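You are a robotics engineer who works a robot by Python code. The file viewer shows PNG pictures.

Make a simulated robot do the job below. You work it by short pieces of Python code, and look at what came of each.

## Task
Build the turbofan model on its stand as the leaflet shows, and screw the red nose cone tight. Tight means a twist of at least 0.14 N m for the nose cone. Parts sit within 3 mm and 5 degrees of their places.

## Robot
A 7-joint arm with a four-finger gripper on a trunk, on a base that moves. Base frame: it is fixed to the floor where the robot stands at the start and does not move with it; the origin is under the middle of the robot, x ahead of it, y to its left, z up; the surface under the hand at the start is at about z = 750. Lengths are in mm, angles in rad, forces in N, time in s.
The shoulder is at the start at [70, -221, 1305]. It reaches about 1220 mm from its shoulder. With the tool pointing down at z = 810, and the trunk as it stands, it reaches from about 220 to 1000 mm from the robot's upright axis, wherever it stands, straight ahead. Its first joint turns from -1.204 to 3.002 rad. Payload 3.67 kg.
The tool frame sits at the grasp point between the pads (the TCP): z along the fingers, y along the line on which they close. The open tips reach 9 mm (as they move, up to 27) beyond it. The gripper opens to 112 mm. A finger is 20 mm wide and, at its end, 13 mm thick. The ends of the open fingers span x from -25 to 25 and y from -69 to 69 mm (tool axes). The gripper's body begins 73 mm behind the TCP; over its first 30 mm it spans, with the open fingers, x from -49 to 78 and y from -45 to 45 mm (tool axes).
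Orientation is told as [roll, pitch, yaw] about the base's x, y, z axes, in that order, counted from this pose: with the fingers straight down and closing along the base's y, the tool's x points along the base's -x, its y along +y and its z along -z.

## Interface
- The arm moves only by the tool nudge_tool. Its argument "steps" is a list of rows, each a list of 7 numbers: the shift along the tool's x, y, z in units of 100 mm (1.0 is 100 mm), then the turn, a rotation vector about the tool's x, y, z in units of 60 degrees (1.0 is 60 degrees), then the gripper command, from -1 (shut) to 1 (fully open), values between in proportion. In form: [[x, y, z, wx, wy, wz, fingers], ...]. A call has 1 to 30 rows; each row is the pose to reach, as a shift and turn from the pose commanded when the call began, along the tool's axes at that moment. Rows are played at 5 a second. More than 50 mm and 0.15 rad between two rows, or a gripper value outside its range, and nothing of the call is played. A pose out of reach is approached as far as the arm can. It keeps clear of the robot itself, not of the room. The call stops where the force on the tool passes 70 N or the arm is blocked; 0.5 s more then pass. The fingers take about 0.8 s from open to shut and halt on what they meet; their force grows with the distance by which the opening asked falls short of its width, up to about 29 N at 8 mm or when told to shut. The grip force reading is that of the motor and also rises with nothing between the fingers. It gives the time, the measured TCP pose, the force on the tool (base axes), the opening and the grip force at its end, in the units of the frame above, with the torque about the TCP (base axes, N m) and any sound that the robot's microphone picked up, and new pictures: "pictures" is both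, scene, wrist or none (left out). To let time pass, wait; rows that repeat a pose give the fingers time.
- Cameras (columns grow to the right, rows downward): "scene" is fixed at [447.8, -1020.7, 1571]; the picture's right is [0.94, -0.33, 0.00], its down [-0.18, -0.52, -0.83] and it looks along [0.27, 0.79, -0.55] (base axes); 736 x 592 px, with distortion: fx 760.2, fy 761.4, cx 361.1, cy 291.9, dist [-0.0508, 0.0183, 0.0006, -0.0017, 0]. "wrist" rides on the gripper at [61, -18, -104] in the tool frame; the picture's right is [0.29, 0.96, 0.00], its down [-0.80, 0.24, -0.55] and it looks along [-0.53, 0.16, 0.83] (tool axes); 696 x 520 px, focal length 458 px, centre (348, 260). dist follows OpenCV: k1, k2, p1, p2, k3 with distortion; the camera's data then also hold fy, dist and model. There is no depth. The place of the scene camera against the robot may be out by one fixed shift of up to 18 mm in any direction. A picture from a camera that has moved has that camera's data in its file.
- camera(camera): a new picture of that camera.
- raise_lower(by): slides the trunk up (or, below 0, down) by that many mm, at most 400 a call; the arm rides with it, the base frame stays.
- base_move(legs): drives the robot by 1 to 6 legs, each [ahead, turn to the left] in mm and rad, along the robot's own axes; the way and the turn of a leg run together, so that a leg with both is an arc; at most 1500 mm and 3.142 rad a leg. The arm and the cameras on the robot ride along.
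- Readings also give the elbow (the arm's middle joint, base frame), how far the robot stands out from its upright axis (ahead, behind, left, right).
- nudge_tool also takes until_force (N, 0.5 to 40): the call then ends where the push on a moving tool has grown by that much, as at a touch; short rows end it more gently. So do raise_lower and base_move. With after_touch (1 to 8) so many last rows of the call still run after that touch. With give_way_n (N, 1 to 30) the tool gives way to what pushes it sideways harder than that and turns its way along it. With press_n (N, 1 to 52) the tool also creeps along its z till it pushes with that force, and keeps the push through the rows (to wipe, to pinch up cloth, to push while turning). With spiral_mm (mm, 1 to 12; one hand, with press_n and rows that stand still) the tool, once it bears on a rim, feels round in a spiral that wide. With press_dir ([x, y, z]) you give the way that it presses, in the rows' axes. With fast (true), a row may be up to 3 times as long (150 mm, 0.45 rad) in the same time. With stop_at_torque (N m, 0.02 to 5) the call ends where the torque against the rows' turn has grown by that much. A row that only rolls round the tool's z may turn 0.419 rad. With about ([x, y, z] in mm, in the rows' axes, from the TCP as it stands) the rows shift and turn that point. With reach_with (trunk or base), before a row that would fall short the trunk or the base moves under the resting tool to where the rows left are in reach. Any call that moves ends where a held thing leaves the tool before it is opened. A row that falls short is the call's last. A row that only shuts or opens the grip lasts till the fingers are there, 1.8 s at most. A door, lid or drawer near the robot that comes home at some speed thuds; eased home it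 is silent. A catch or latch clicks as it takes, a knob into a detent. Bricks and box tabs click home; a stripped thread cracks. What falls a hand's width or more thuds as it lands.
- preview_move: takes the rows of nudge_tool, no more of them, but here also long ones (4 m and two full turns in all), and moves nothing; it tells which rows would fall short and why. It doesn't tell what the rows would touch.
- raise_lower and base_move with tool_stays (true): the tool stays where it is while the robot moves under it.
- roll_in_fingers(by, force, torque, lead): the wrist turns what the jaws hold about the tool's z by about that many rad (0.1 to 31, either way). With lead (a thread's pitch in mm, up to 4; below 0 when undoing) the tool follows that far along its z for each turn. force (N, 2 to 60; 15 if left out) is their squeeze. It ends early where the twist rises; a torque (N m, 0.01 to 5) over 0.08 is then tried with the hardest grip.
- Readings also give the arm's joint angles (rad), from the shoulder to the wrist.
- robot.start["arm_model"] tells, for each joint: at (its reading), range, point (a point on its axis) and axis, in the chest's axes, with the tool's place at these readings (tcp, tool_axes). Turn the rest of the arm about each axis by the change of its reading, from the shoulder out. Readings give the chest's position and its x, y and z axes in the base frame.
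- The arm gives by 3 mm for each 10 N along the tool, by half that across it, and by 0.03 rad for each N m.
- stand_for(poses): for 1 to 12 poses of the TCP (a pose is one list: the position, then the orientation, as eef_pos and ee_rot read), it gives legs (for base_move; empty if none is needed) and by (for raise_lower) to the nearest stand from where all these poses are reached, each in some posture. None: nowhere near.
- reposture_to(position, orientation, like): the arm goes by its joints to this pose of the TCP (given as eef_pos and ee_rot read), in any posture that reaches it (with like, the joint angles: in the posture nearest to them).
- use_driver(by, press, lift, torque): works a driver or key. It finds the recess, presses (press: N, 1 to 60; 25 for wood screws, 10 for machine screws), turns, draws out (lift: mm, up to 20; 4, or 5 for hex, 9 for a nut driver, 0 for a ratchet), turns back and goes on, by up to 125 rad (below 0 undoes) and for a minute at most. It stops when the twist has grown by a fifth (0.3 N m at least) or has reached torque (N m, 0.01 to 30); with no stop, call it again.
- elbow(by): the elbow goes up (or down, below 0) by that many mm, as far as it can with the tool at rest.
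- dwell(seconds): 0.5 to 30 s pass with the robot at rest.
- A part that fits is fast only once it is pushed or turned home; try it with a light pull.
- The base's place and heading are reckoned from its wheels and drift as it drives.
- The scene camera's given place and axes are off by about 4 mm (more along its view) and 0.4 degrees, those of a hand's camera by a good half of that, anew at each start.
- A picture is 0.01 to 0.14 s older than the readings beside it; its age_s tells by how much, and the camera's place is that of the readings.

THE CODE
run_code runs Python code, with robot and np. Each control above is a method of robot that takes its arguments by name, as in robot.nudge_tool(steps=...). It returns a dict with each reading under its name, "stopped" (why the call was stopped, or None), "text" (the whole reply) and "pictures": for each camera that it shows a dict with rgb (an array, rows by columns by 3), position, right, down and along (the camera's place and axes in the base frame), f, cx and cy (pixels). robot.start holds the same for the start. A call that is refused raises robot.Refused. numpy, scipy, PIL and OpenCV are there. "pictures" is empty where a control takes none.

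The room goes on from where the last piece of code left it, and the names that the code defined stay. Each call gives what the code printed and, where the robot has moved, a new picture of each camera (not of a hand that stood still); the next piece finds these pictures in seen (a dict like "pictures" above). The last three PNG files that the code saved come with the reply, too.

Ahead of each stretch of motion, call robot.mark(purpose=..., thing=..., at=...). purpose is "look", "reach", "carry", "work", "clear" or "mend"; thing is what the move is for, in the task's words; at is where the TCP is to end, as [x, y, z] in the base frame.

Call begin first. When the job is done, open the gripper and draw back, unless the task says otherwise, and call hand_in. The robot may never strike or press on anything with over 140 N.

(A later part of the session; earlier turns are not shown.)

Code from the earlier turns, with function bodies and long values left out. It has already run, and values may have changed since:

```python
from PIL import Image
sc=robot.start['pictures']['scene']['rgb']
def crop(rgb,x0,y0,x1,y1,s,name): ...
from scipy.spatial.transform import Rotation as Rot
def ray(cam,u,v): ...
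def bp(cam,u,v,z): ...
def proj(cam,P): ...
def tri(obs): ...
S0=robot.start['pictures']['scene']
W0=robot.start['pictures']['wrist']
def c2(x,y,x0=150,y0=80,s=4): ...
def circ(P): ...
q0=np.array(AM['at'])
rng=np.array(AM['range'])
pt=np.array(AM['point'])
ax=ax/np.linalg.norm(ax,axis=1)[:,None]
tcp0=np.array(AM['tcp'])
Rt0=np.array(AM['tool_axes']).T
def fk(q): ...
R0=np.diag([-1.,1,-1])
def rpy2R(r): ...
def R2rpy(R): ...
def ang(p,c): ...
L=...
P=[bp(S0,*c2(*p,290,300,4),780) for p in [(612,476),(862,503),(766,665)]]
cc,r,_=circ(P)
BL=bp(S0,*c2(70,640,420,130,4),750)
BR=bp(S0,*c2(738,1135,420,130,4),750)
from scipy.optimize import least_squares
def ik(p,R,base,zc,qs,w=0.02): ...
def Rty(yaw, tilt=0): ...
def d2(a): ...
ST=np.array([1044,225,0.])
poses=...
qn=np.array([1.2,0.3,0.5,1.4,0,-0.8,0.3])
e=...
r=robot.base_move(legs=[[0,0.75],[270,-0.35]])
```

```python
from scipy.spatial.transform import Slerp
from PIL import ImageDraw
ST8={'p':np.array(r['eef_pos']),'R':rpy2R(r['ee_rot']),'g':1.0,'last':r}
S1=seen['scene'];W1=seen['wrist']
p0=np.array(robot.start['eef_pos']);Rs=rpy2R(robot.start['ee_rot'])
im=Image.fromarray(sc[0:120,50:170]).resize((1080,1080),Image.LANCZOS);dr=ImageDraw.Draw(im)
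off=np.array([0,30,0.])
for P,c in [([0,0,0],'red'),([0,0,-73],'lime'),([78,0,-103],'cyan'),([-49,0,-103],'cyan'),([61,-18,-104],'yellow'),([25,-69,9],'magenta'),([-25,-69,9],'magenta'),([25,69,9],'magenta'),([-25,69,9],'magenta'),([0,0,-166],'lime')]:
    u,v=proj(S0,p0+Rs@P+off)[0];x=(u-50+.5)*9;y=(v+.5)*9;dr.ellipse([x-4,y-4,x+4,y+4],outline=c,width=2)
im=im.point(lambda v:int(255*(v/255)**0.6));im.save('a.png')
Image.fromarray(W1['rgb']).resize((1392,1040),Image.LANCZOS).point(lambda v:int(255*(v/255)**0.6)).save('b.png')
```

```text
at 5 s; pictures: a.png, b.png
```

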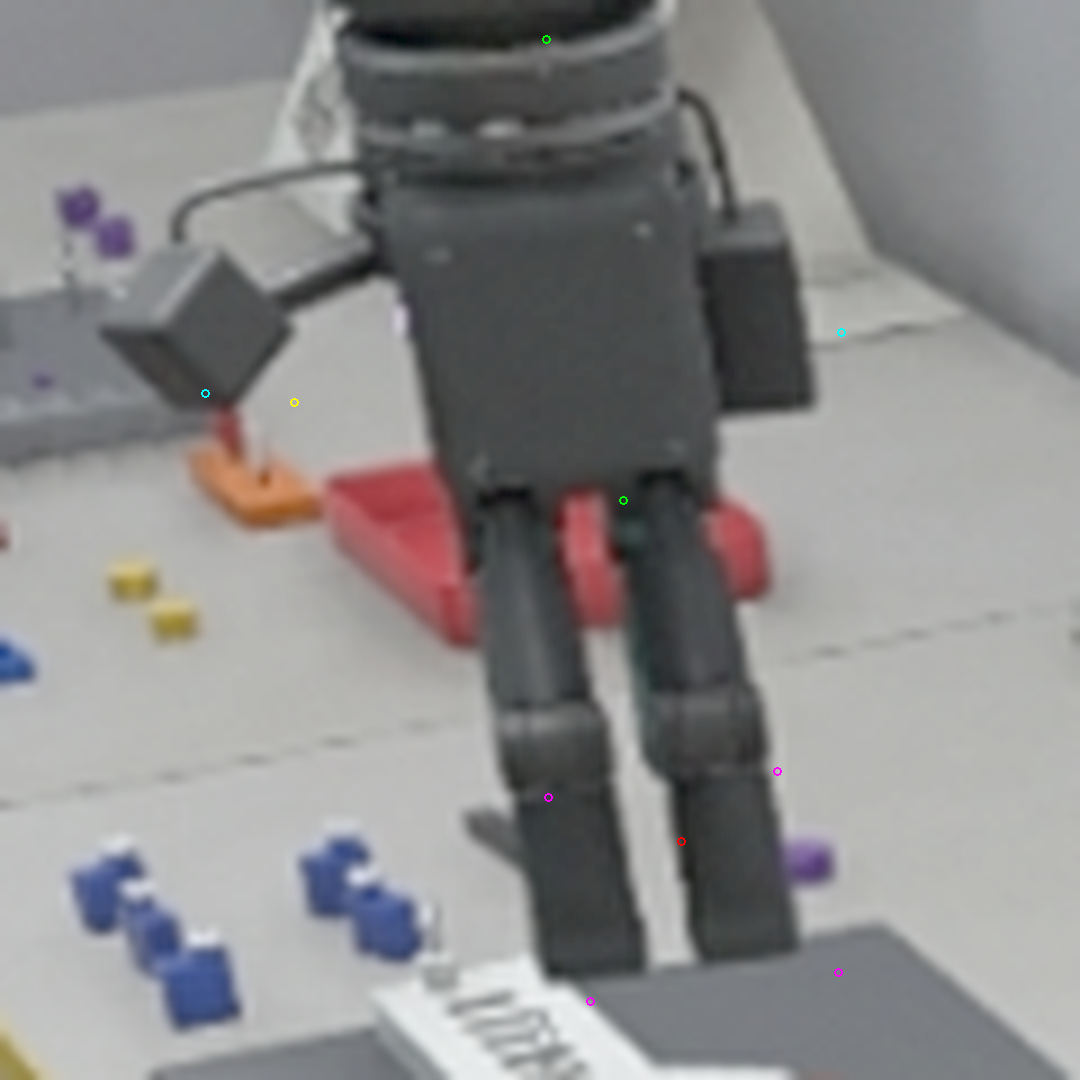

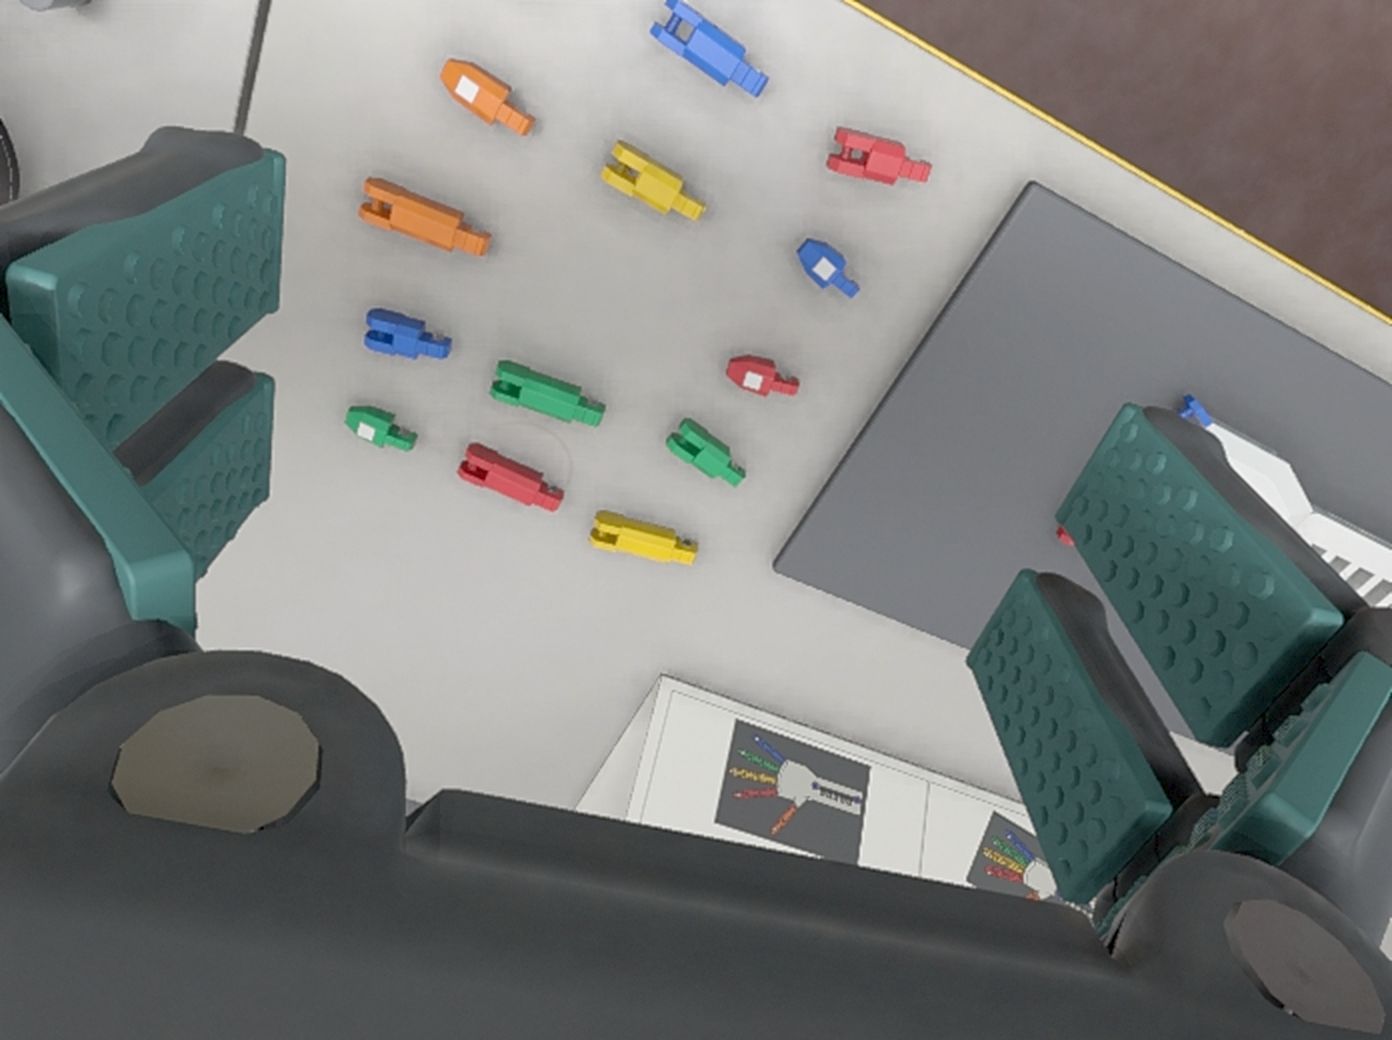

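```python
import pickle,time
HIST=[]
def upd(r):
    ST8['p']=np.array(r['eef_pos']);ST8['R']=rpy2R(r['ee_rot']);ST8['last']=r;HIST.append(r);return r
def brief(r):
    print('t',r['time'],'p',r['eef_pos'],'rot',r['ee_rot'],'F',r['ft_force'],'T',r['ft_torque'],'w',r['grip_width'],'ff',r['finger_force'],'q',r['joint angles'],'stop',r['stopped'])
    for l in r['text'].split('\n'):
        if not any(l.startswith(k) for k in('time','eef_pos','ee_rot','ft_force','ft_torque','grip_width','finger_force','joint angles','elbow:','trunk travel','robot x','stands out','chest')): print('   >',l)
def gw(w): return float(np.clip(w/56-1,-1,1))
def plan(wps,v=44,wv=0.13,blend=40,start=None,ease=True):
    """wps: list of (p,R,g). Returns list of (p,R,g) rows on a corner-rounded, eased path."""
    p,R,g=start if start else (ST8['p'],ST8['R'],ST8['g'])
    W=[(np.array(p,float),R,g)]
    for w in wps: W.append((np.array(w[0],float),W[-1][1] if w[1] is None else w[1],W[-1][2] if w[2] is None else w[2]))
    L=[max(np.linalg.norm(b[0]-a[0]),Rot.from_matrix(a[1].T@b[1]).magnitude()*v/wv,1e-3) for a,b in zip(W,W[1:])]
    S=np.r_[0,np.cumsum(L)];sl=Slerp(S,Rot.from_matrix([w[1] for w in W]));PP=np.array([w[0] for w in W]);G=[w[2] for w in W]
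    lin=lambda s:np.array([np.interp(s,S,PP[:,i]) for i in range(3)])
    def pos(s):
        for i in range(1,len(W)-1):
            b=min(blend,L[i-1]/2,L[i]/2)
            if b>0 and abs(s-S[i])<b:
                t=(s-S[i]+b)/(2*b);return (1-t)**2*lin(S[i]-b)+2*t*(1-t)*PP[i]+t*t*lin(S[i]+b)
        return lin(s)
    n=max(1,int(np.ceil(S[-1]/v)))
    while True:
        wt=np.ones(n)
        if ease and n>=3: wt[0]=0.55;wt[-1]=0.4
        if ease and n>=5: wt[-2]=0.75
        if S[-1]/wt.sum()<=v+1e-9:break
        n+=1
    ss=np.minimum(np.cumsum(wt)/wt.sum()*S[-1],S[-1])
    return [(pos(s),sl(s).as_matrix(),float(np.interp(s,S,G))) for s in ss]
def torows(P,p=None,R=None):
    p=ST8['p'] if p is None else p;R=ST8['R'] if R is None else R
    return [[*map(float,R.T@(a-p)/100),*map(float,Rot.from_matrix(R.T@b).as_rotvec()/(np.pi/3)),float(np.clip(g,-1,1))] for a,b,g in P]
def play(P,pictures='both',quiet=False,**kw):
    p,R=ST8['p'],ST8['R']
    while P:
        n=min(30,len(P))
        for i in range(n):
            if Rot.from_matrix(R.T@P[i][1]).magnitude()>3.0: n=i;break
        C,P=P[:n],P[n:]
        r=robot.nudge_tool(steps=torows(C,p,R),pictures=('none' if P else pictures),**kw);upd(r);ST8['g']=C[-1][2]
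        if r['stopped']: break
        p,R=C[-1][0],C[-1][1]
    if not quiet: brief(r)
    return r
def go(wps,v=44,wv=0.13,blend=40,hold=0,**kw):
    P=plan(wps,v,wv,blend);return play(P+[P[-1]]*hold,**kw)
def prev(wps,**kw):
    P=plan(wps,**kw)
    if len(P)>30: P=[P[int(i)] for i in np.linspace(0,len(P)-1,30)]
    print(len(P),robot.preview_move(steps=torows(P))['text'])
U=d2(14);V=d2(104);Z=np.array([0,0,1.])
def uv(u,v,z): return u*U+v*V+z*Z
CAMP=np.array([61,-18,-104.])
Rc=Rs.T@np.array([W0['right'],W0['down'],W0['along']]).T
print(Rs.T@(W0['position']-p0),Rc)
def fakecam(p,R):
    M=R@Rc;return dict(position=p+R@CAMP,right=M[:,0],down=M[:,1],along=M[:,2],f=458.,cx=348.,cy=260.)
R1=Rty(8,40);p1=uv(900,-110,1020)
print(proj(fakecam(p1,R1),[[1044,225,790],[1044,225,1040],[999,90,750],[1141,125,1022],uv(1070,-250,886),uv(1143,-350,1022),uv(1000,-350,750)]))
prev([(p1,R1,1)])
```

```text
[  61.52  -19.54 -104.46] [[ 0.29 -0.8  -0.53]
 [ 0.96  0.24  0.16]
 [-0.   -0.56  0.83]]
[[ 472.19   54.82]
 [ 429.75  384.15]
 [ 340.24 -128.75]
 [ 251.63  330.47]
 [ 155.25   95.5 ]
 [  -8.99  278.39]
 [  28.49 -196.2 ]]
19 every row is in reach
at 5 s; pictures: scene, wrist
```

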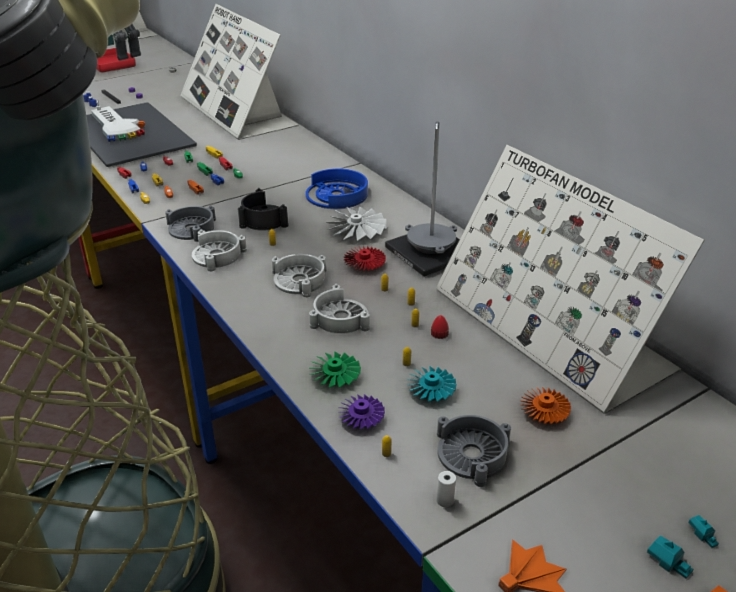

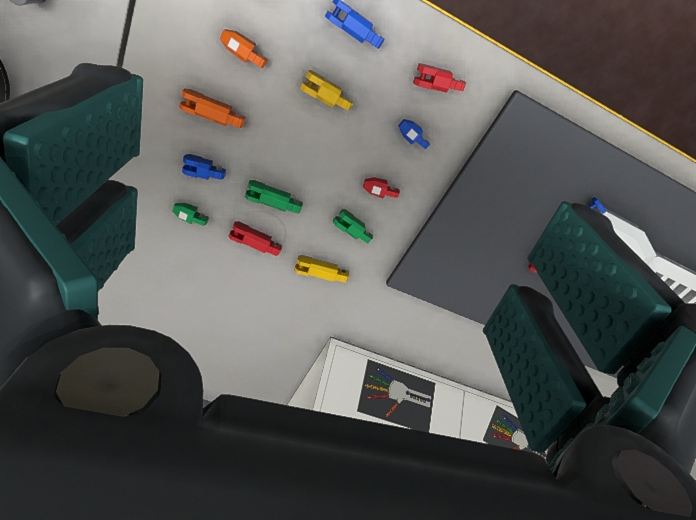

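```python
R1=Rty(8,36);p1=uv(865,-120,1010)
print(proj(fakecam(p1,R1),[[1044,225,790],[1044,225,1040],[999,90,750],[1141,125,1022],uv(1070,-250,886)]))
robot.mark(purpose="look",thing="stand and leaflet",at=p1.tolist())
r=go([(p1,R1,1)]);WA=r['pictures']['wrist'];SA=r['pictures']['scene']
Image.fromarray(WA['rgb'][::-1,::-1]).resize((1392,1040),Image.LANCZOS).save('a.png')
```

```text
[[456.89 120.18]
 [425.94 423.68]
 [338.62 -27.76]
 [258.62 373.93]
 [172.96 161.07]]
t 7.6 p [636.0, 495.9, 1057.1] rot [-0.013, -0.234, 0.31] F [-0.3, -0.1, -0.7] T [0.02, 0.0, -0.01] w 111.9 ff 0.1 q [2.206, -0.009, 0.979, 2.115, -1.464, -0.904, 2.046] stop stopped in row 9: the arm was blocked (forearm on something outside); the commanded pose is now the measured one
   > joints allow a turn about the tool's z of: [1.047, -5.061]
   > the forearm leant on something, up to 35 N
   > stops so far: 1
   > stopped in row 9: the arm was blocked (forearm on something outside); the commanded pose is now the measured one
at 8 s; pictures: scene, wrist, a.png
```

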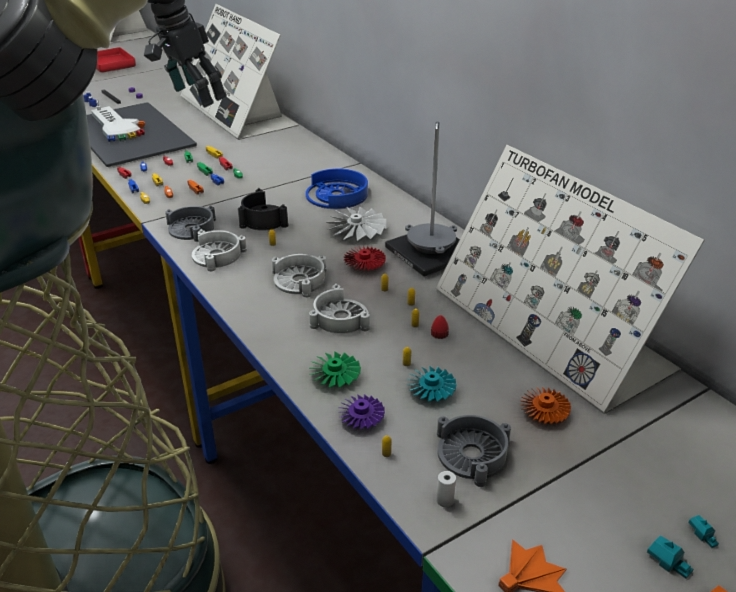

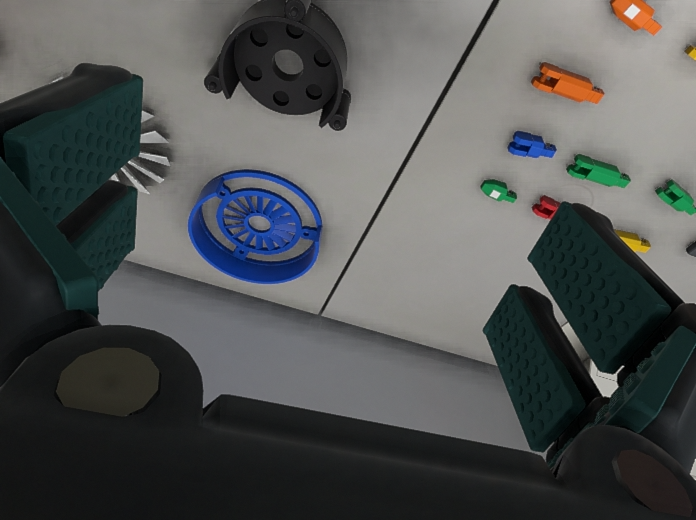

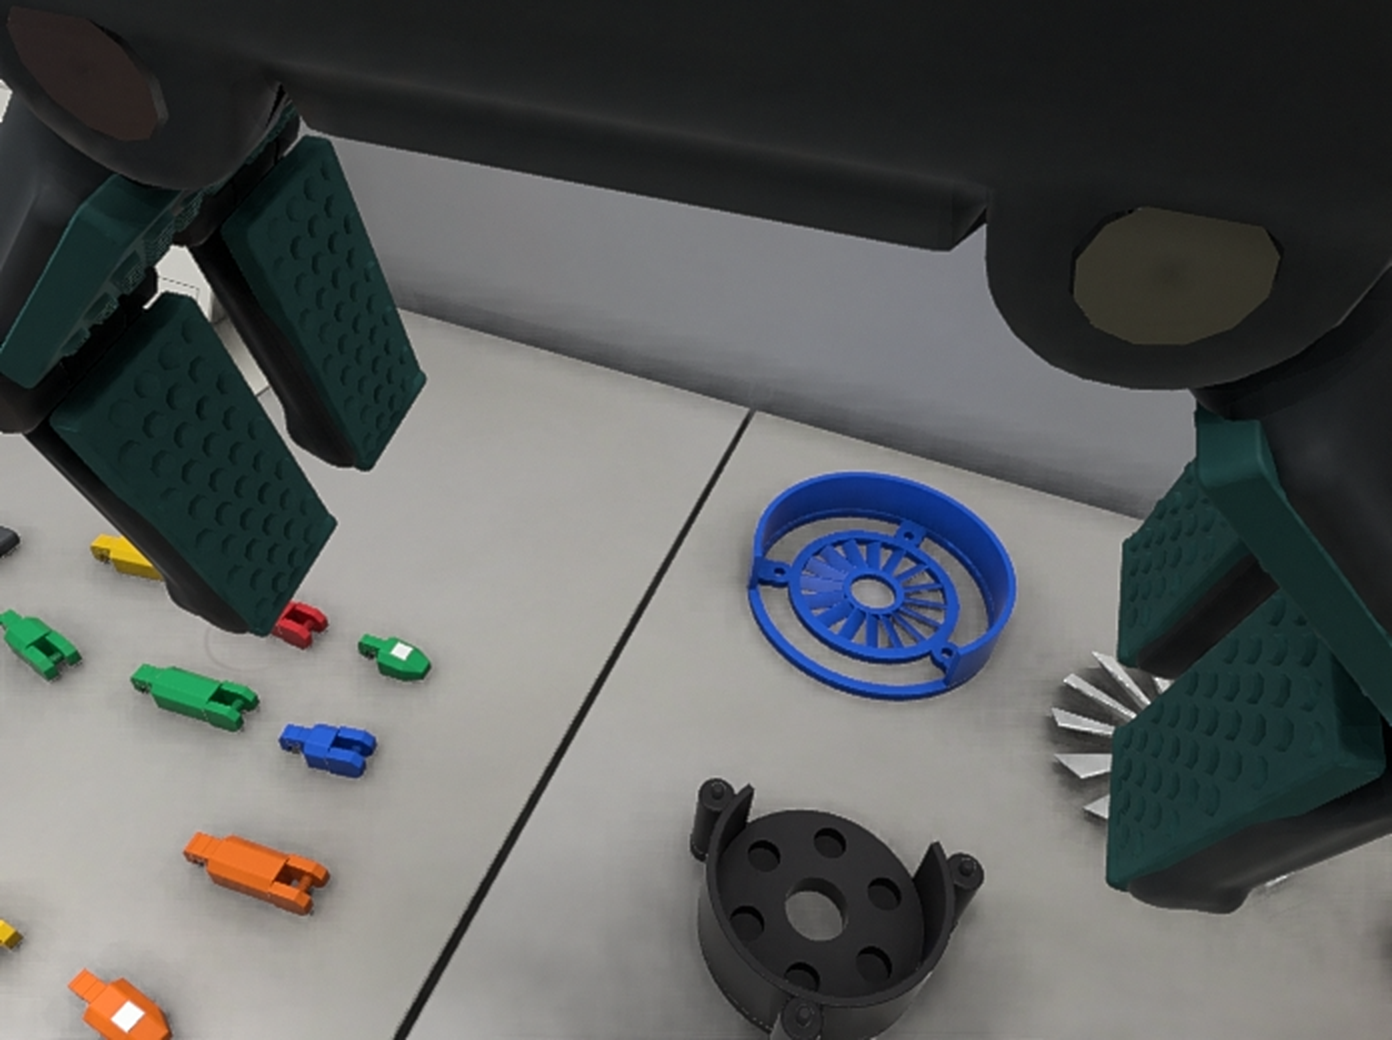

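```python
print(r['text'])
def links(r):
    C=np.array(r['chest position']);A=np.array(r['chest axes']).T
    a,b,P=fk(np.array(r['joint angles']));return [C+A@x for x in P]+[C+A@a]
for x in links(r): print(x,'u,v',round(x@U),round(x@V),proj(S0,x))
print('before');
q=[1.997, -0.367, 1.243, 1.494, -1.098, -1.155, 1.693]
for x in links({'chest position':[222.3,145.5,1305],'chest axes':[[0.9203, 0.3911, 0.0006], [-0.3911, 0.9203, -0.0003], [-0.0007, 0.0001, 1.0]],'joint angles':q}): print(x,'u,v',round(x@U),round(x@V))
Image.fromarray(SA['rgb'][0:200,0:400]).resize((1600,800),Image.LANCZOS).point(lambda v:int(255*(v/255)**0.6)).save('a.png')
```

```text
time: 7.6
eef_pos: [636.0, 495.9, 1057.1]
ee_rot: [-0.013, -0.234, 0.31]
ft_force: [-0.3, -0.1, -0.7]
ft_torque: [0.02, 0.0, -0.01]
grip_width: 111.9
finger_force: 0.1
joint angles: [2.206, -0.009, 0.979, 2.115, -1.464, -0.904, 2.046]
elbow: [757.4, 168.2, 1593.9]
joints allow a turn about the tool's z of: [1.047, -5.061]
the forearm leant on something, up to 35 N
trunk travel left (down, up): [-752.0, 88.0]
robot x, y, heading: [228.6, 144.8, 0.401]
stands out: [587.0, 280.0, 300.0, 300.0]
chest position: [222.2, 146.6, 1304.7]
chest axes: [[0.9203, 0.3911, -0.0002], [-0.3911, 0.9203, -0.0011], [-0.0003, 0.0011, 1.0]]
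stops so far: 1
stopped in row 9: the arm was blocked (forearm on something outside); the commanded pose is now the measured one
[ 339.74   48.46 1304.94] u,v 341 -35 [[ 7.9  45.87]]
[ 373.1   -30.04 1305.03] u,v 355 -119 [[34.13 59.89]]
[ 488.08   20.48 1397.57] u,v 479 -98 [[116.08 -35.45]]
[ 755.37  170.88 1596.86] u,v 774 -17 [[ 287.43 -222.52]]
[ 716.04  289.15 1500.04] u,v 765 107 [[ 246.44 -146.41]]
[ 584.43  483.14 1272.93] u,v 684 327 [[164.15 -11.16]]
[ 596.94  486.21 1219.46] u,v 697 327 [[174.49  17.5 ]]
[ 634.65  495.53 1057.55] u,v 736 327 [[203.07  96.82]]
before
[ 339.84   47.36 1305.18] u,v 341 -36
[ 373.21  -31.14 1305.21] u,v 355 -121
[ 473.27   72.25 1365.48] u,v 477 -44
[ 688.16  340.66 1490.25] u,v 750 164
[ 642.86  484.52 1443.76] u,v 741 315
[ 493.78  743.38 1312.24] u,v 659 602
[ 493.89  743.47 1257.24] u,v 659 602
[ 494.1   743.8  1090.74] u,v 659 602
at 8 s; pictures: a.png
```

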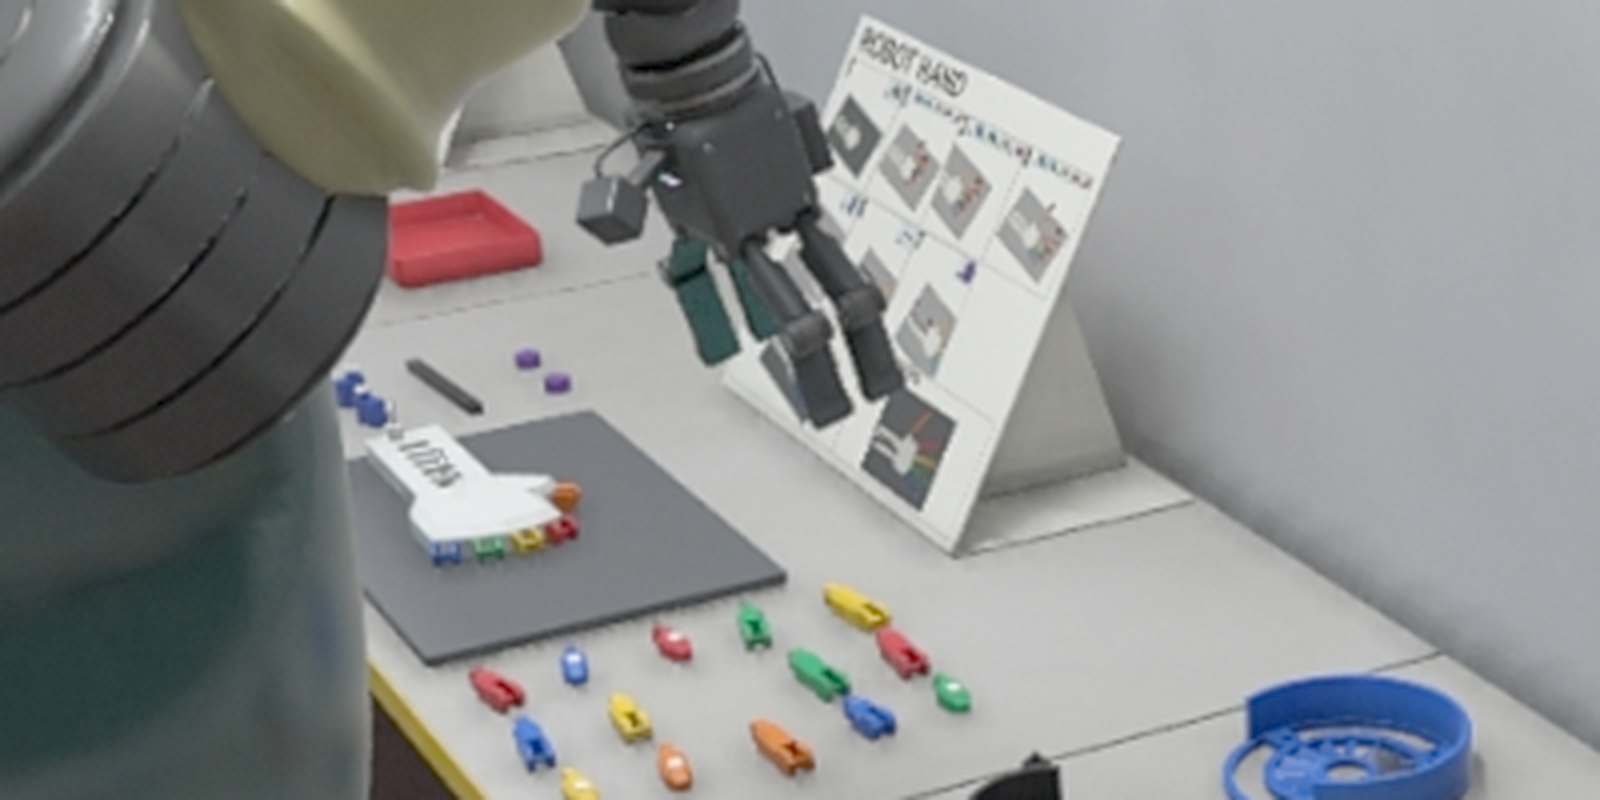

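```python
WB=WA
robot.mark(purpose="mend",thing="elbow clear of the overhead obstacle",at=[636,496,877])
r=upd(robot.raise_lower(by=-180));brief(r);print(r['elbow'])
wc=ST8['p']-221*ST8['R'][:,2]
for yaw,t in((14,100),(25,105),(14,90)):
    R=Rty(yaw,t);print(wc+221*R[:,2]);prev([(wc+[0,0,-20]+221*R[:,2],R,1)])
```

```text
t 10.4 p [636.6, 496.0, 877.1] rot [-0.013, -0.234, 0.31] F [-0.6, 0.7, -0.4] T [0.01, 0.01, -0.01] w 111.9 ff 0.1 q [2.206, -0.01, 0.979, 2.112, -1.461, -0.902, 2.046] stop None
   > the forearm leant on something, up to 9 N
   > stops so far: 1
[753.0, 170.8, 1417.8]
[ 798.1   535.76 1130.44]
13 every row is in reach
[ 780.4   573.32 1149.26]
14 every row is in reach
[ 801.36  536.57 1092.06]
12 every row is in reach
at 10 s; pictures: scene, wrist
```

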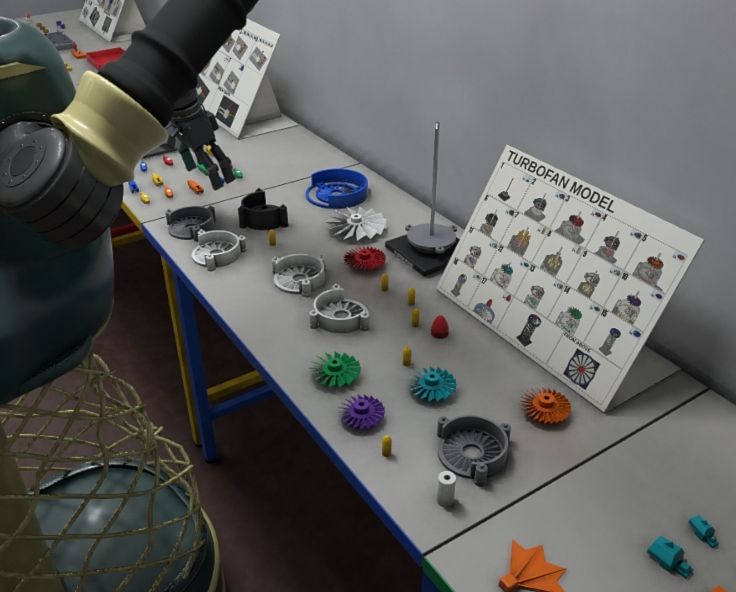

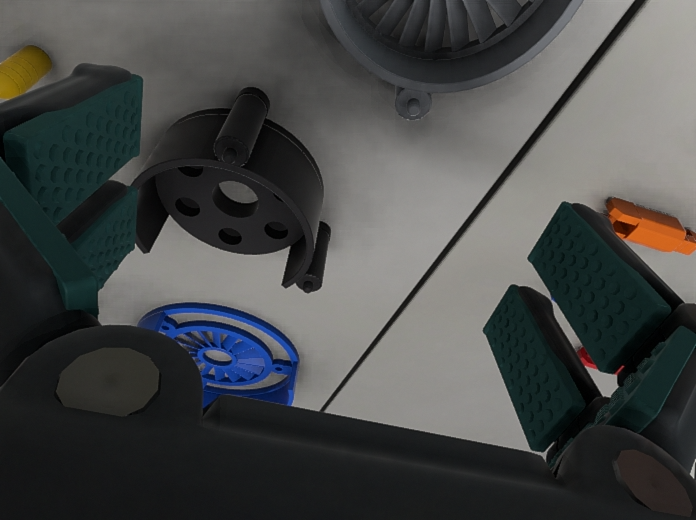

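```python
WC=seen['wrist']
Rg=Rty(14,102);sl=Slerp([0,1],Rot.from_matrix([ST8['R'],Rg]))
wps=[(wc+np.array([0,0,-20])*t+221*sl(t).as_matrix()[:,2],sl(t).as_matrix(),1) for t in (0.2,0.4,0.6,0.8,1)]
robot.mark(purpose="look",thing="obstacle over the table",at=wps[-1][0].tolist())
r=go(wps);print(r['elbow']);WD=r['pictures']['wrist']
Image.fromarray(WD['rgb'][::-1,::-1]).resize((1392,1040),Image.LANCZOS).save('a.png')
```

```text
t 13.6 p [794.1, 534.8, 1119.9] rot [3.136, -1.359, -2.888] F [0.0, -0.8, -0.1] T [0.02, -0.01, 0.03] w 111.9 ff 0.0 q [2.454, -0.26, 0.763, 2.112, -2.388, -1.761, 2.672] stop None
   > joints allow a turn about the tool's z of: [0.698, 0.0]
   > stops so far: 1
[622.9, 243.5, 1490.6]
at 14 s; pictures: scene, wrist, a.png
```

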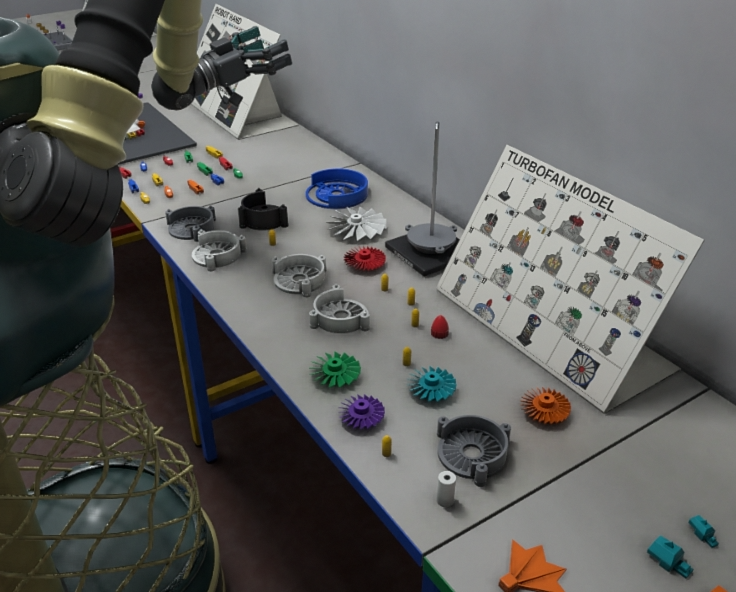

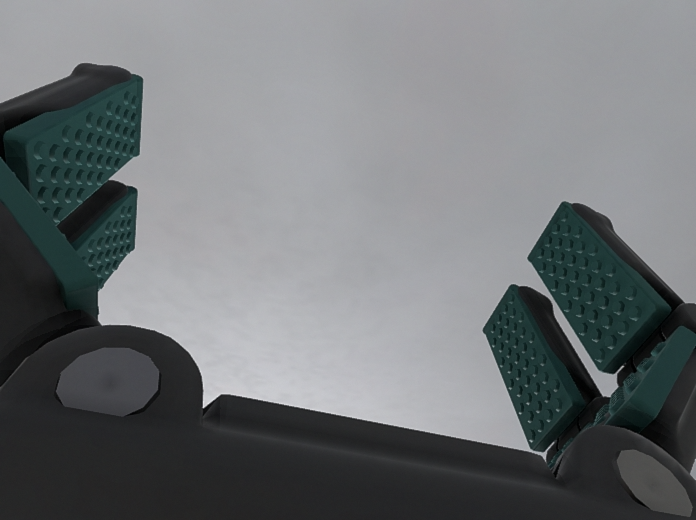

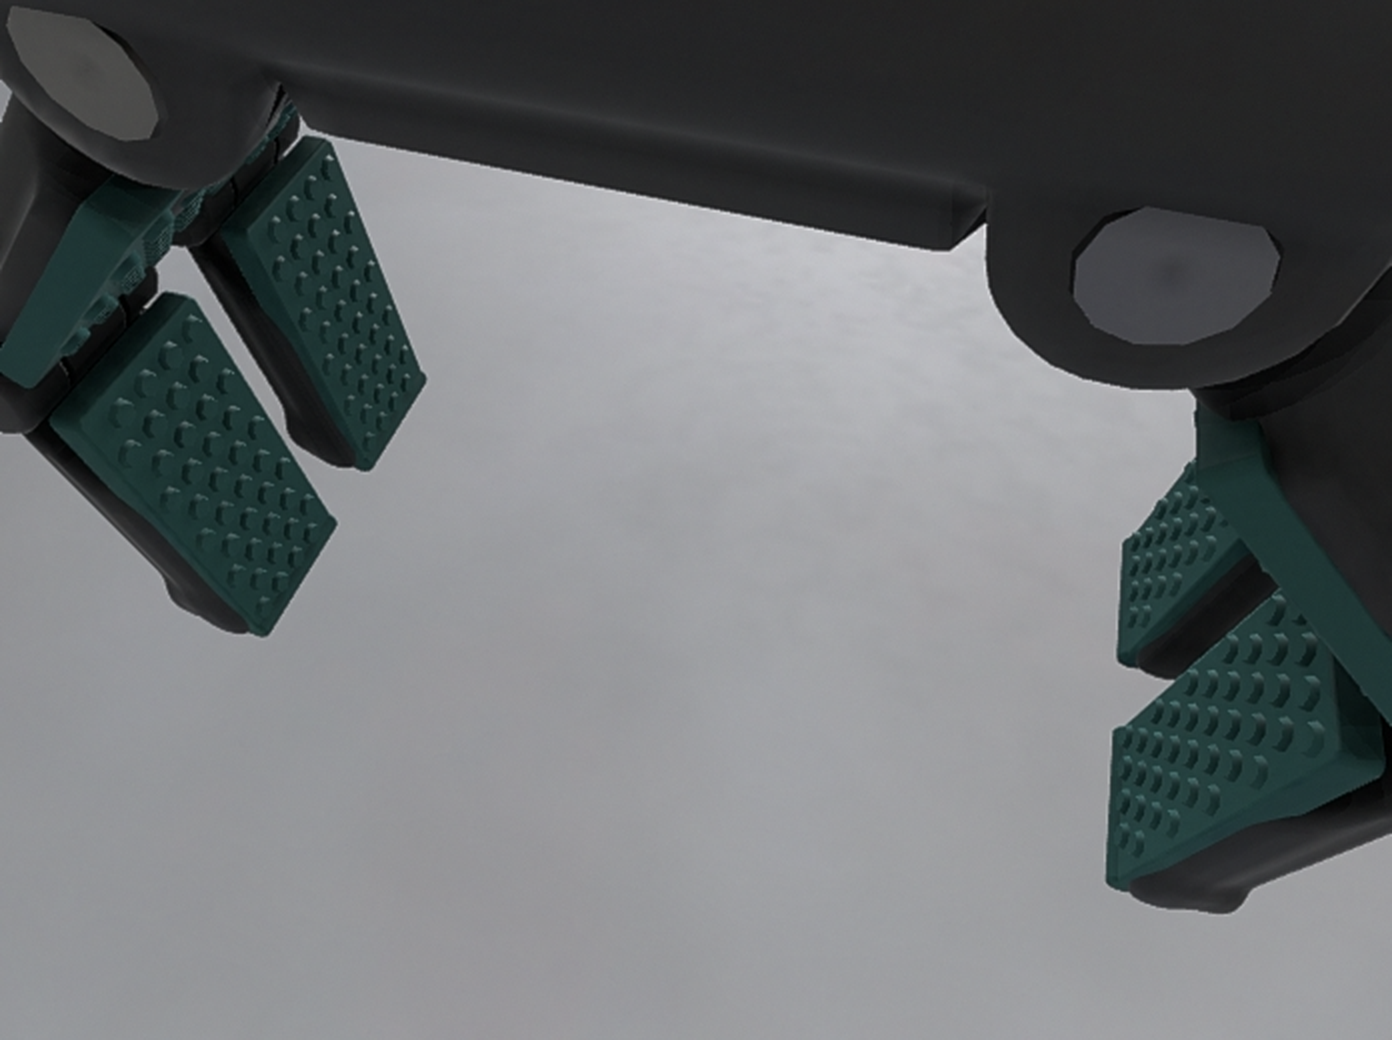

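```python
def fkJ(q):
    R=np.eye(3);t=np.zeros(3);P=[];A=[]
    for i in range(7):
        P.append(R@pt[i]+t);A.append(R@ax[i])
        Ri=Rot.from_rotvec(ax[i]*(q[i]-q0[i])).as_matrix();ti=pt[i]-Ri@pt[i]
        t=R@ti+t;R=R@Ri
    p=R@tcp0+t
    J=np.array([np.r_[np.cross(A[i],p-P[i])/1000,A[i]] for i in range(7)]).T
    return p,R@Rt0,P,J
def sim(P,r0,k=0.0,dz=0,sub=3):
    C=np.array(r0['chest position'])+[0,0,dz];A=np.array(r0['chest axes']).T;q=np.array(r0['joint angles'],float);out=[]
    mid=rng.mean(1);half=(rng[:,1]-rng[:,0])/2
    for a,b,g in P:
        pl=A.T@(a-C);Rl=A.T@b
        for it in range(sub+2):
            p,R,Ps,J=fkJ(q);e=np.r_[(pl-p)/1000,Rot.from_matrix(Rl@R.T).as_rotvec()]
            if it<sub:e=e/(sub-it)
            Jp=J.T@np.linalg.inv(J@J.T+1e-5*np.eye(6));x=(q-mid)/half
            q=q+Jp@e+(np.eye(7)-Jp@J)@(-k*x**3/half)*(it<sub)
            q=np.clip(q,rng[:,0],rng[:,1])
        p,R,Ps,J=fkJ(q);out.append((q.copy(),C+A@Ps[3],np.linalg.norm(p-pl)))
    return out
ra={'chest position':[222.3,145.5,1305],'chest axes':[[0.9203, 0.3911, 0.0006], [-0.3911, 0.9203, -0.0003], [-0.0007, 0.0001, 1.0]],'joint angles':[1.997, -0.367, 1.243, 1.494, -1.098, -1.155, 1.693]}
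Pa=plan([(np.array(HIST[0]['eef_pos']),rpy2R(HIST[0]['ee_rot']),1)],start=(np.array([495.5,743.7,1091.6]),rpy2R([0.001,-0.003,0.402]),1))
Pb=plan(wps,start=(np.array(HIST[1]['eef_pos']),rpy2R(HIST[1]['ee_rot']),1))
print(HIST[0]['joint angles'],HIST[2]['joint angles'])
for k in (0,0.02,0.05,0.1,0.3):
    print(k,sim(Pa,ra,k)[-1][:2],sim(Pb,HIST[1],k)[-1][:2])
```

```text
[2.206, -0.009, 0.979, 2.115, -1.464, -0.904, 2.046] [2.454, -0.26, 0.763, 2.112, -2.388, -1.761, 2.672]
0 (array([ 2.2 , -0.01,  0.98,  2.11, -1.47, -0.9 ,  2.04]), array([ 756.93,  169.46, 1595.37])) (array([ 2.58, -0.4 ,  0.68,  2.11, -2.27, -1.61,  2.81]), array([ 538.96,  282.5 , 1507.48]))
0.02 (array([ 2.19,  0.  ,  0.99,  2.11, -1.48, -0.92,  2.04]), array([ 763.08,  166.51, 1589.11])) (array([ 2.51, -0.32,  0.72,  2.11, -2.33, -1.7 ,  2.73]), array([ 586.71,  262.52, 1499.77]))
0.05 (array([ 2.16,  0.02,  1.01,  2.11, -1.49, -0.95,  2.05]), array([ 771.08,  162.65, 1580.55])) (array([ 2.43, -0.24,  0.77,  2.11, -2.4 , -1.78,  2.65]), array([ 634.06,  241.55, 1485.57]))
0.1 (array([ 2.14,  0.03,  1.03,  2.11, -1.51, -0.99,  2.05]), array([ 781.69,  157.48, 1568.33])) (array([ 2.36, -0.17,  0.82,  2.11, -2.48, -1.85,  2.56]), array([ 676.72,  221.98, 1466.11]))
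0.3 (array([ 2.07,  0.07,  1.08,  2.11, -1.55, -1.07,  2.05]), array([ 803.95,  146.39, 1538.91])) (array([ 2.27, -0.1 ,  0.89,  2.11, -2.57, -1.92,  2.46]), array([ 720.06,  201.29, 1438.6 ]))
at 14 s; pictures: none, as the robot has not moved
```

```python
def chk(wps,dz=0,r0=None,**kw):
    P=plan(wps,**kw);o=sim(P,r0 or ST8['last'],0.01,dz)
    E=np.array([x[1] for x in o]);i=E[:,2].argmax();Q=np.array([x[0] for x in o])
    print(len(P),'rows; max elbow',E[i][2].round(),'u,v',round(E[i]@U),round(E[i]@V),'| end',E[-1][2].round(),round(E[-1]@U),round(E[-1]@V),'q',o[-1][0],'margins',np.minimum(Q-rng[:,0],rng[:,1]-Q).min(0),'err',max(x[2] for x in o).round(1))
    return o
R1=Rty(8,36);p1=uv(880,-120,1000)
p2=uv(900,-400,990);R2=Rty(0,40)
for dz in (0,-100,-150):
    chk([(uv(880,250,1020),Rty(14,50),1),(p1,R1,1)],dz)
    chk([(uv(880,250,1020),Rty(14,50),1),(p1,R1,1),(p2,R2,1)],dz)
```

```text
17 rows; max elbow 1499.0 u,v 690 17 | end 1396.0 583 -502 q [ 2.7   0.95  0.42  2.47 -2.   -1.06  1.72] margins [0.27 0.17 1.65 0.04 0.49 0.29 0.35] err 0.0
24 rows; max elbow 1519.0 u,v 506 -426 | end 1519.0 506 -426 q [ 2.97  0.64 -0.54  2.31 -2.4  -0.35  1.91] margins [0.   0.17 1.65 0.03 0.46 0.29 0.35] err 189.7
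17 rows; max elbow 1451.0 u,v 632 -11 | end 1271.0 552 -535 q [ 2.76  1.05  0.64  2.41 -1.75 -1.24  1.5 ] margins [0.21 0.27 1.57 0.09 0.54 0.39 0.49] err 0.0
24 rows; max elbow 1451.0 u,v 632 -11 | end 912.0 439 -623 q [ 2.94  1.83  0.7   2.26 -2.03 -1.66  0.82] margins [0.   0.27 1.57 0.1  0.53 0.34 0.49] err 2.1
17 rows; max elbow 1421.0 u,v 609 -38 | end 1220.0 544 -539 q [ 2.78  1.07  0.73  2.37 -1.64 -1.31  1.42] margins [0.19 0.32 1.54 0.14 0.56 0.45 0.56] err 0.0
24 rows; max elbow 1421.0 u,v 609 -37 | end 905.0 450 -628 q [ 2.96  1.74  0.75  2.22 -1.95 -1.69  0.83] margins [0.   0.32 1.53 0.14 0.56 0.32 0.56] err 0.6
at 14 s; pictures: none, as the robot has not moved
```

```python
def swivel(q,dzel):
    q=q.copy();p0_,R0_,Ps,J=fkJ(q);z0=Ps[3][2]
    for i in range(300):
        p,R,Ps,J=fkJ(q)
        if abs(Ps[3][2]-z0)>=abs(dzel):break
        n=np.linalg.svd(J)[2][-1];d=fkJ(q+1e-3*n)[2][3][2]-Ps[3][2]
        q+=0.01*n*np.sign(d*dzel)+np.linalg.pinv(J)@np.r_[(p0_-p)/1000,Rot.from_matrix(R0_@R.T).as_rotvec()]
    return q
pA=uv(900,70,985);RA=Rty(-22,33)
print(proj(fakecam(pA,RA),[[1044,225,790],[1044,225,1040],[999,90,750],[1141,125,1022],uv(1070,-250,886),[895,235,775]]))
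o=chk([(pA,RA,1)])
p2=uv(935,-330,975);R2=Rty(-2,38)
print(proj(fakecam(p2,R2),[uv(1000,-150,750),uv(1143,-150,1022),uv(1000,-580,750),uv(1143,-580,1022),uv(1070,-365,886)]))
for dze in (0,-100,-180):
  for dz in (0,80):
    rr=dict(ST8['last']);rr['joint angles']=swivel(o[-1][0],dze);print(dze,dz,rr['joint angles'])
    chk([(p2,R2,1)],dz,rr,start=(pA,RA,1))
    g=np.array([868,-335,780])+72*d2(117)
    chk([(p2,R2,1),(g+[0,0,120],Rty(-63),1),(g,None,1),(g+[0,0,150],None,1),(uv(950,0,1090),Rty(-56),1),(ST+72*d2(124)+[0,0,1090],None,1),(ST+72*d2(124)+[0,0,820],None,1)],dz,rr,start=(pA,RA,1))
```

```text
[[343.27 133.2 ]
 [277.63 456.82]
 [184.99  53.88]
 [202.08 419.84]
 [118.   246.15]
 [326.14 -70.98]]
12 rows; max elbow 1493.0 u,v 685 42 | end 1422.0 756 -267 q [ 2.29  0.46  0.88  2.2  -1.64 -1.36  2.36] margins [0.52 0.18 1.67 0.28 0.51 0.26 0.33] err 0.0
[[ 769.96  -57.1 ]
 [ 635.81  480.42]
 [  17.59 -112.14]
 [   5.7   360.47]
 [ 327.11  183.53]]
0 0 [ 2.29  0.46  0.88  2.2  -1.64 -1.36  2.36]
11 rows; max elbow 1420.0 u,v 748 -291 | end 1101.0 464 -630 q [ 2.85  1.62  0.38  2.29 -2.16 -1.39  1.16] margins [0.12 0.91 1.71 0.15 0.71 0.62 0.67] err 0.0
47 rows; max elbow 1420.0 u,v 748 -292 | end 1278.0 812 -317 q [ 1.98  0.59  0.82  1.72 -1.27 -1.03  2.29] margins [0.1  0.41 1.62 0.15 0.71 0.   0.67] err 5.0
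0 80 [ 2.29  0.46  0.88  2.2  -1.64 -1.36  2.36]
11 rows; max elbow 1461.0 u,v 784 -266 | end 1313.0 489 -612 q [ 2.97  1.33 -0.13  2.28 -2.27 -1.04  1.47] margins [0.   0.87 1.77 0.15 0.59 0.7  0.56] err 24.4
47 rows; max elbow 1618.0 u,v 635 -267 | end 1435.0 822 -134 q [ 2.1   0.19  0.28  1.68 -0.67 -0.55  1.95] margins [0.   0.59 1.77 0.15 0.59 0.7  0.56] err 41.1
-100 0 [ 2.06  0.59  1.14  2.2  -1.75 -1.62  2.33]
11 rows; max elbow 1319.0 u,v 785 -341 | end 1119.0 463 -631 q [ 2.28  1.59  0.93  2.29 -2.15 -1.36  1.18] margins [0.69 0.97 1.44 0.15 0.72 0.4  0.71] err 0.0
47 rows; max elbow 1329.0 u,v 751 -390 | end 1219.0 813 -350 q [ 1.84  0.67  1.03  1.72 -1.4  -1.18  2.33] margins [0.68 0.56 1.39 0.15 0.72 0.15 0.63] err 0.0
-100 80 [ 2.06  0.59  1.14  2.2  -1.75 -1.62  2.33]
11 rows; max elbow 1359.0 u,v 808 -326 | end 1193.0 464 -630 q [ 2.23  1.59  0.79  2.28 -2.29 -1.24  1.27] margins [0.73 0.97 1.51 0.15 0.57 0.45 0.63] err 0.0
47 rows; max elbow 1393.0 u,v 760 -388 | end 1272.0 827 -330 q [ 1.77  0.63  0.95  1.68 -1.44 -1.06  2.34] margins [0.72 0.56 1.49 0.15 0.57 0.29 0.61] err 0.0
-180 0 [ 1.86  0.64  1.36  2.2  -1.83 -1.8   2.29]
11 rows; max elbow 1240.0 u,v 803 -359 | end 1122.0 463 -631 q [ 1.97  1.59  1.23  2.29 -2.14 -1.35  1.19] margins [0.99 0.97 1.22 0.15 0.71 0.22 0.76] err 0.0
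47 rows; max elbow 1276.0 u,v 768 -399 | end 1166.0 811 -369 q [ 1.7   0.72  1.23  1.72 -1.51 -1.3   2.35] margins [0.96 0.63 1.17 0.15 0.71 0.23 0.59] err 0.0
-180 80 [ 1.86  0.64  1.36  2.2  -1.83 -1.8   2.29]
11 rows; max elbow 1279.0 u,v 816 -352 | end 1197.0 464 -630 q [ 1.91  1.59  1.1   2.28 -2.29 -1.24  1.28] margins [1.06 0.98 1.3  0.15 0.56 0.28 0.7 ] err 0.0
47 rows; max elbow 1336.0 u,v 773 -402 | end 1219.0 820 -355 q [ 1.64  0.69  1.15  1.68 -1.55 -1.19  2.35] margins [1.   0.64 1.27 0.15 0.56 0.28 0.57] err 0.0
at 14 s; pictures: none, as the robot has not moved
```

```python
pA=uv(895,70,1000);RA=Rty(-22,41)
print(proj(fakecam(pA,RA),[[1044,225,790],[1044,225,1040],[999,90,750],[1141,125,1022],uv(1070,-250,886)]))
o=chk([(pA,RA,1)])
robot.mark(purpose="look",thing="stand and its shaft",at=pA.tolist())
r=go([(pA,RA,1)]);print(r['elbow']);WE=r['pictures']['wrist'];SE=r['pictures']['scene']
if not r['stopped']:
    robot.mark(purpose="mend",thing="elbow clear of the overhead obstacle",at=pA.tolist())
    r=upd(robot.elbow(by=-130));brief(r);print(r['elbow'])
Image.fromarray(WE['rgb'][::-1,::-1]).resize((1392,1040),Image.LANCZOS).save('a.png')
```

```text
[[362.47  74.24]
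 [295.05 387.04]
 [201.   -13.31]
 [224.44 351.49]
 [140.24 185.63]]
11 rows; max elbow 1493.0 u,v 685 42 | end 1441.0 751 -239 q [ 2.32  0.4   0.87  2.23 -1.7  -1.44  2.44] margins [0.52 0.18 1.69 0.27 0.51 0.26 0.33] err 0.0
t 16.3 p [852.1, 283.8, 999.0] rot [0.001, -0.717, -0.387] F [-0.1, -1.2, -1.2] T [0.0, 0.01, -0.02] w 111.9 ff 0.0 q [2.332, 0.398, 0.855, 2.234, -1.698, -1.428, 2.447] stop None
   > joints allow a turn about the tool's z of: [0.524, -5.411]
   > stops so far: 1
[783.5, -46.2, 1444.1]
t 17.6 p [852.0, 282.9, 999.0] rot [0.0, -0.715, -0.389] F [0.8, 0.0, 0.7] T [-0.05, -0.01, -0.01] w 111.9 ff 0.0 q [2.065, 0.552, 1.143, 2.232, -1.82, -1.724, 2.391] stop None
   > stops so far: 1
[852.1, -92.7, 1331.4]
at 18 s; pictures: scene, wrist, a.png
```

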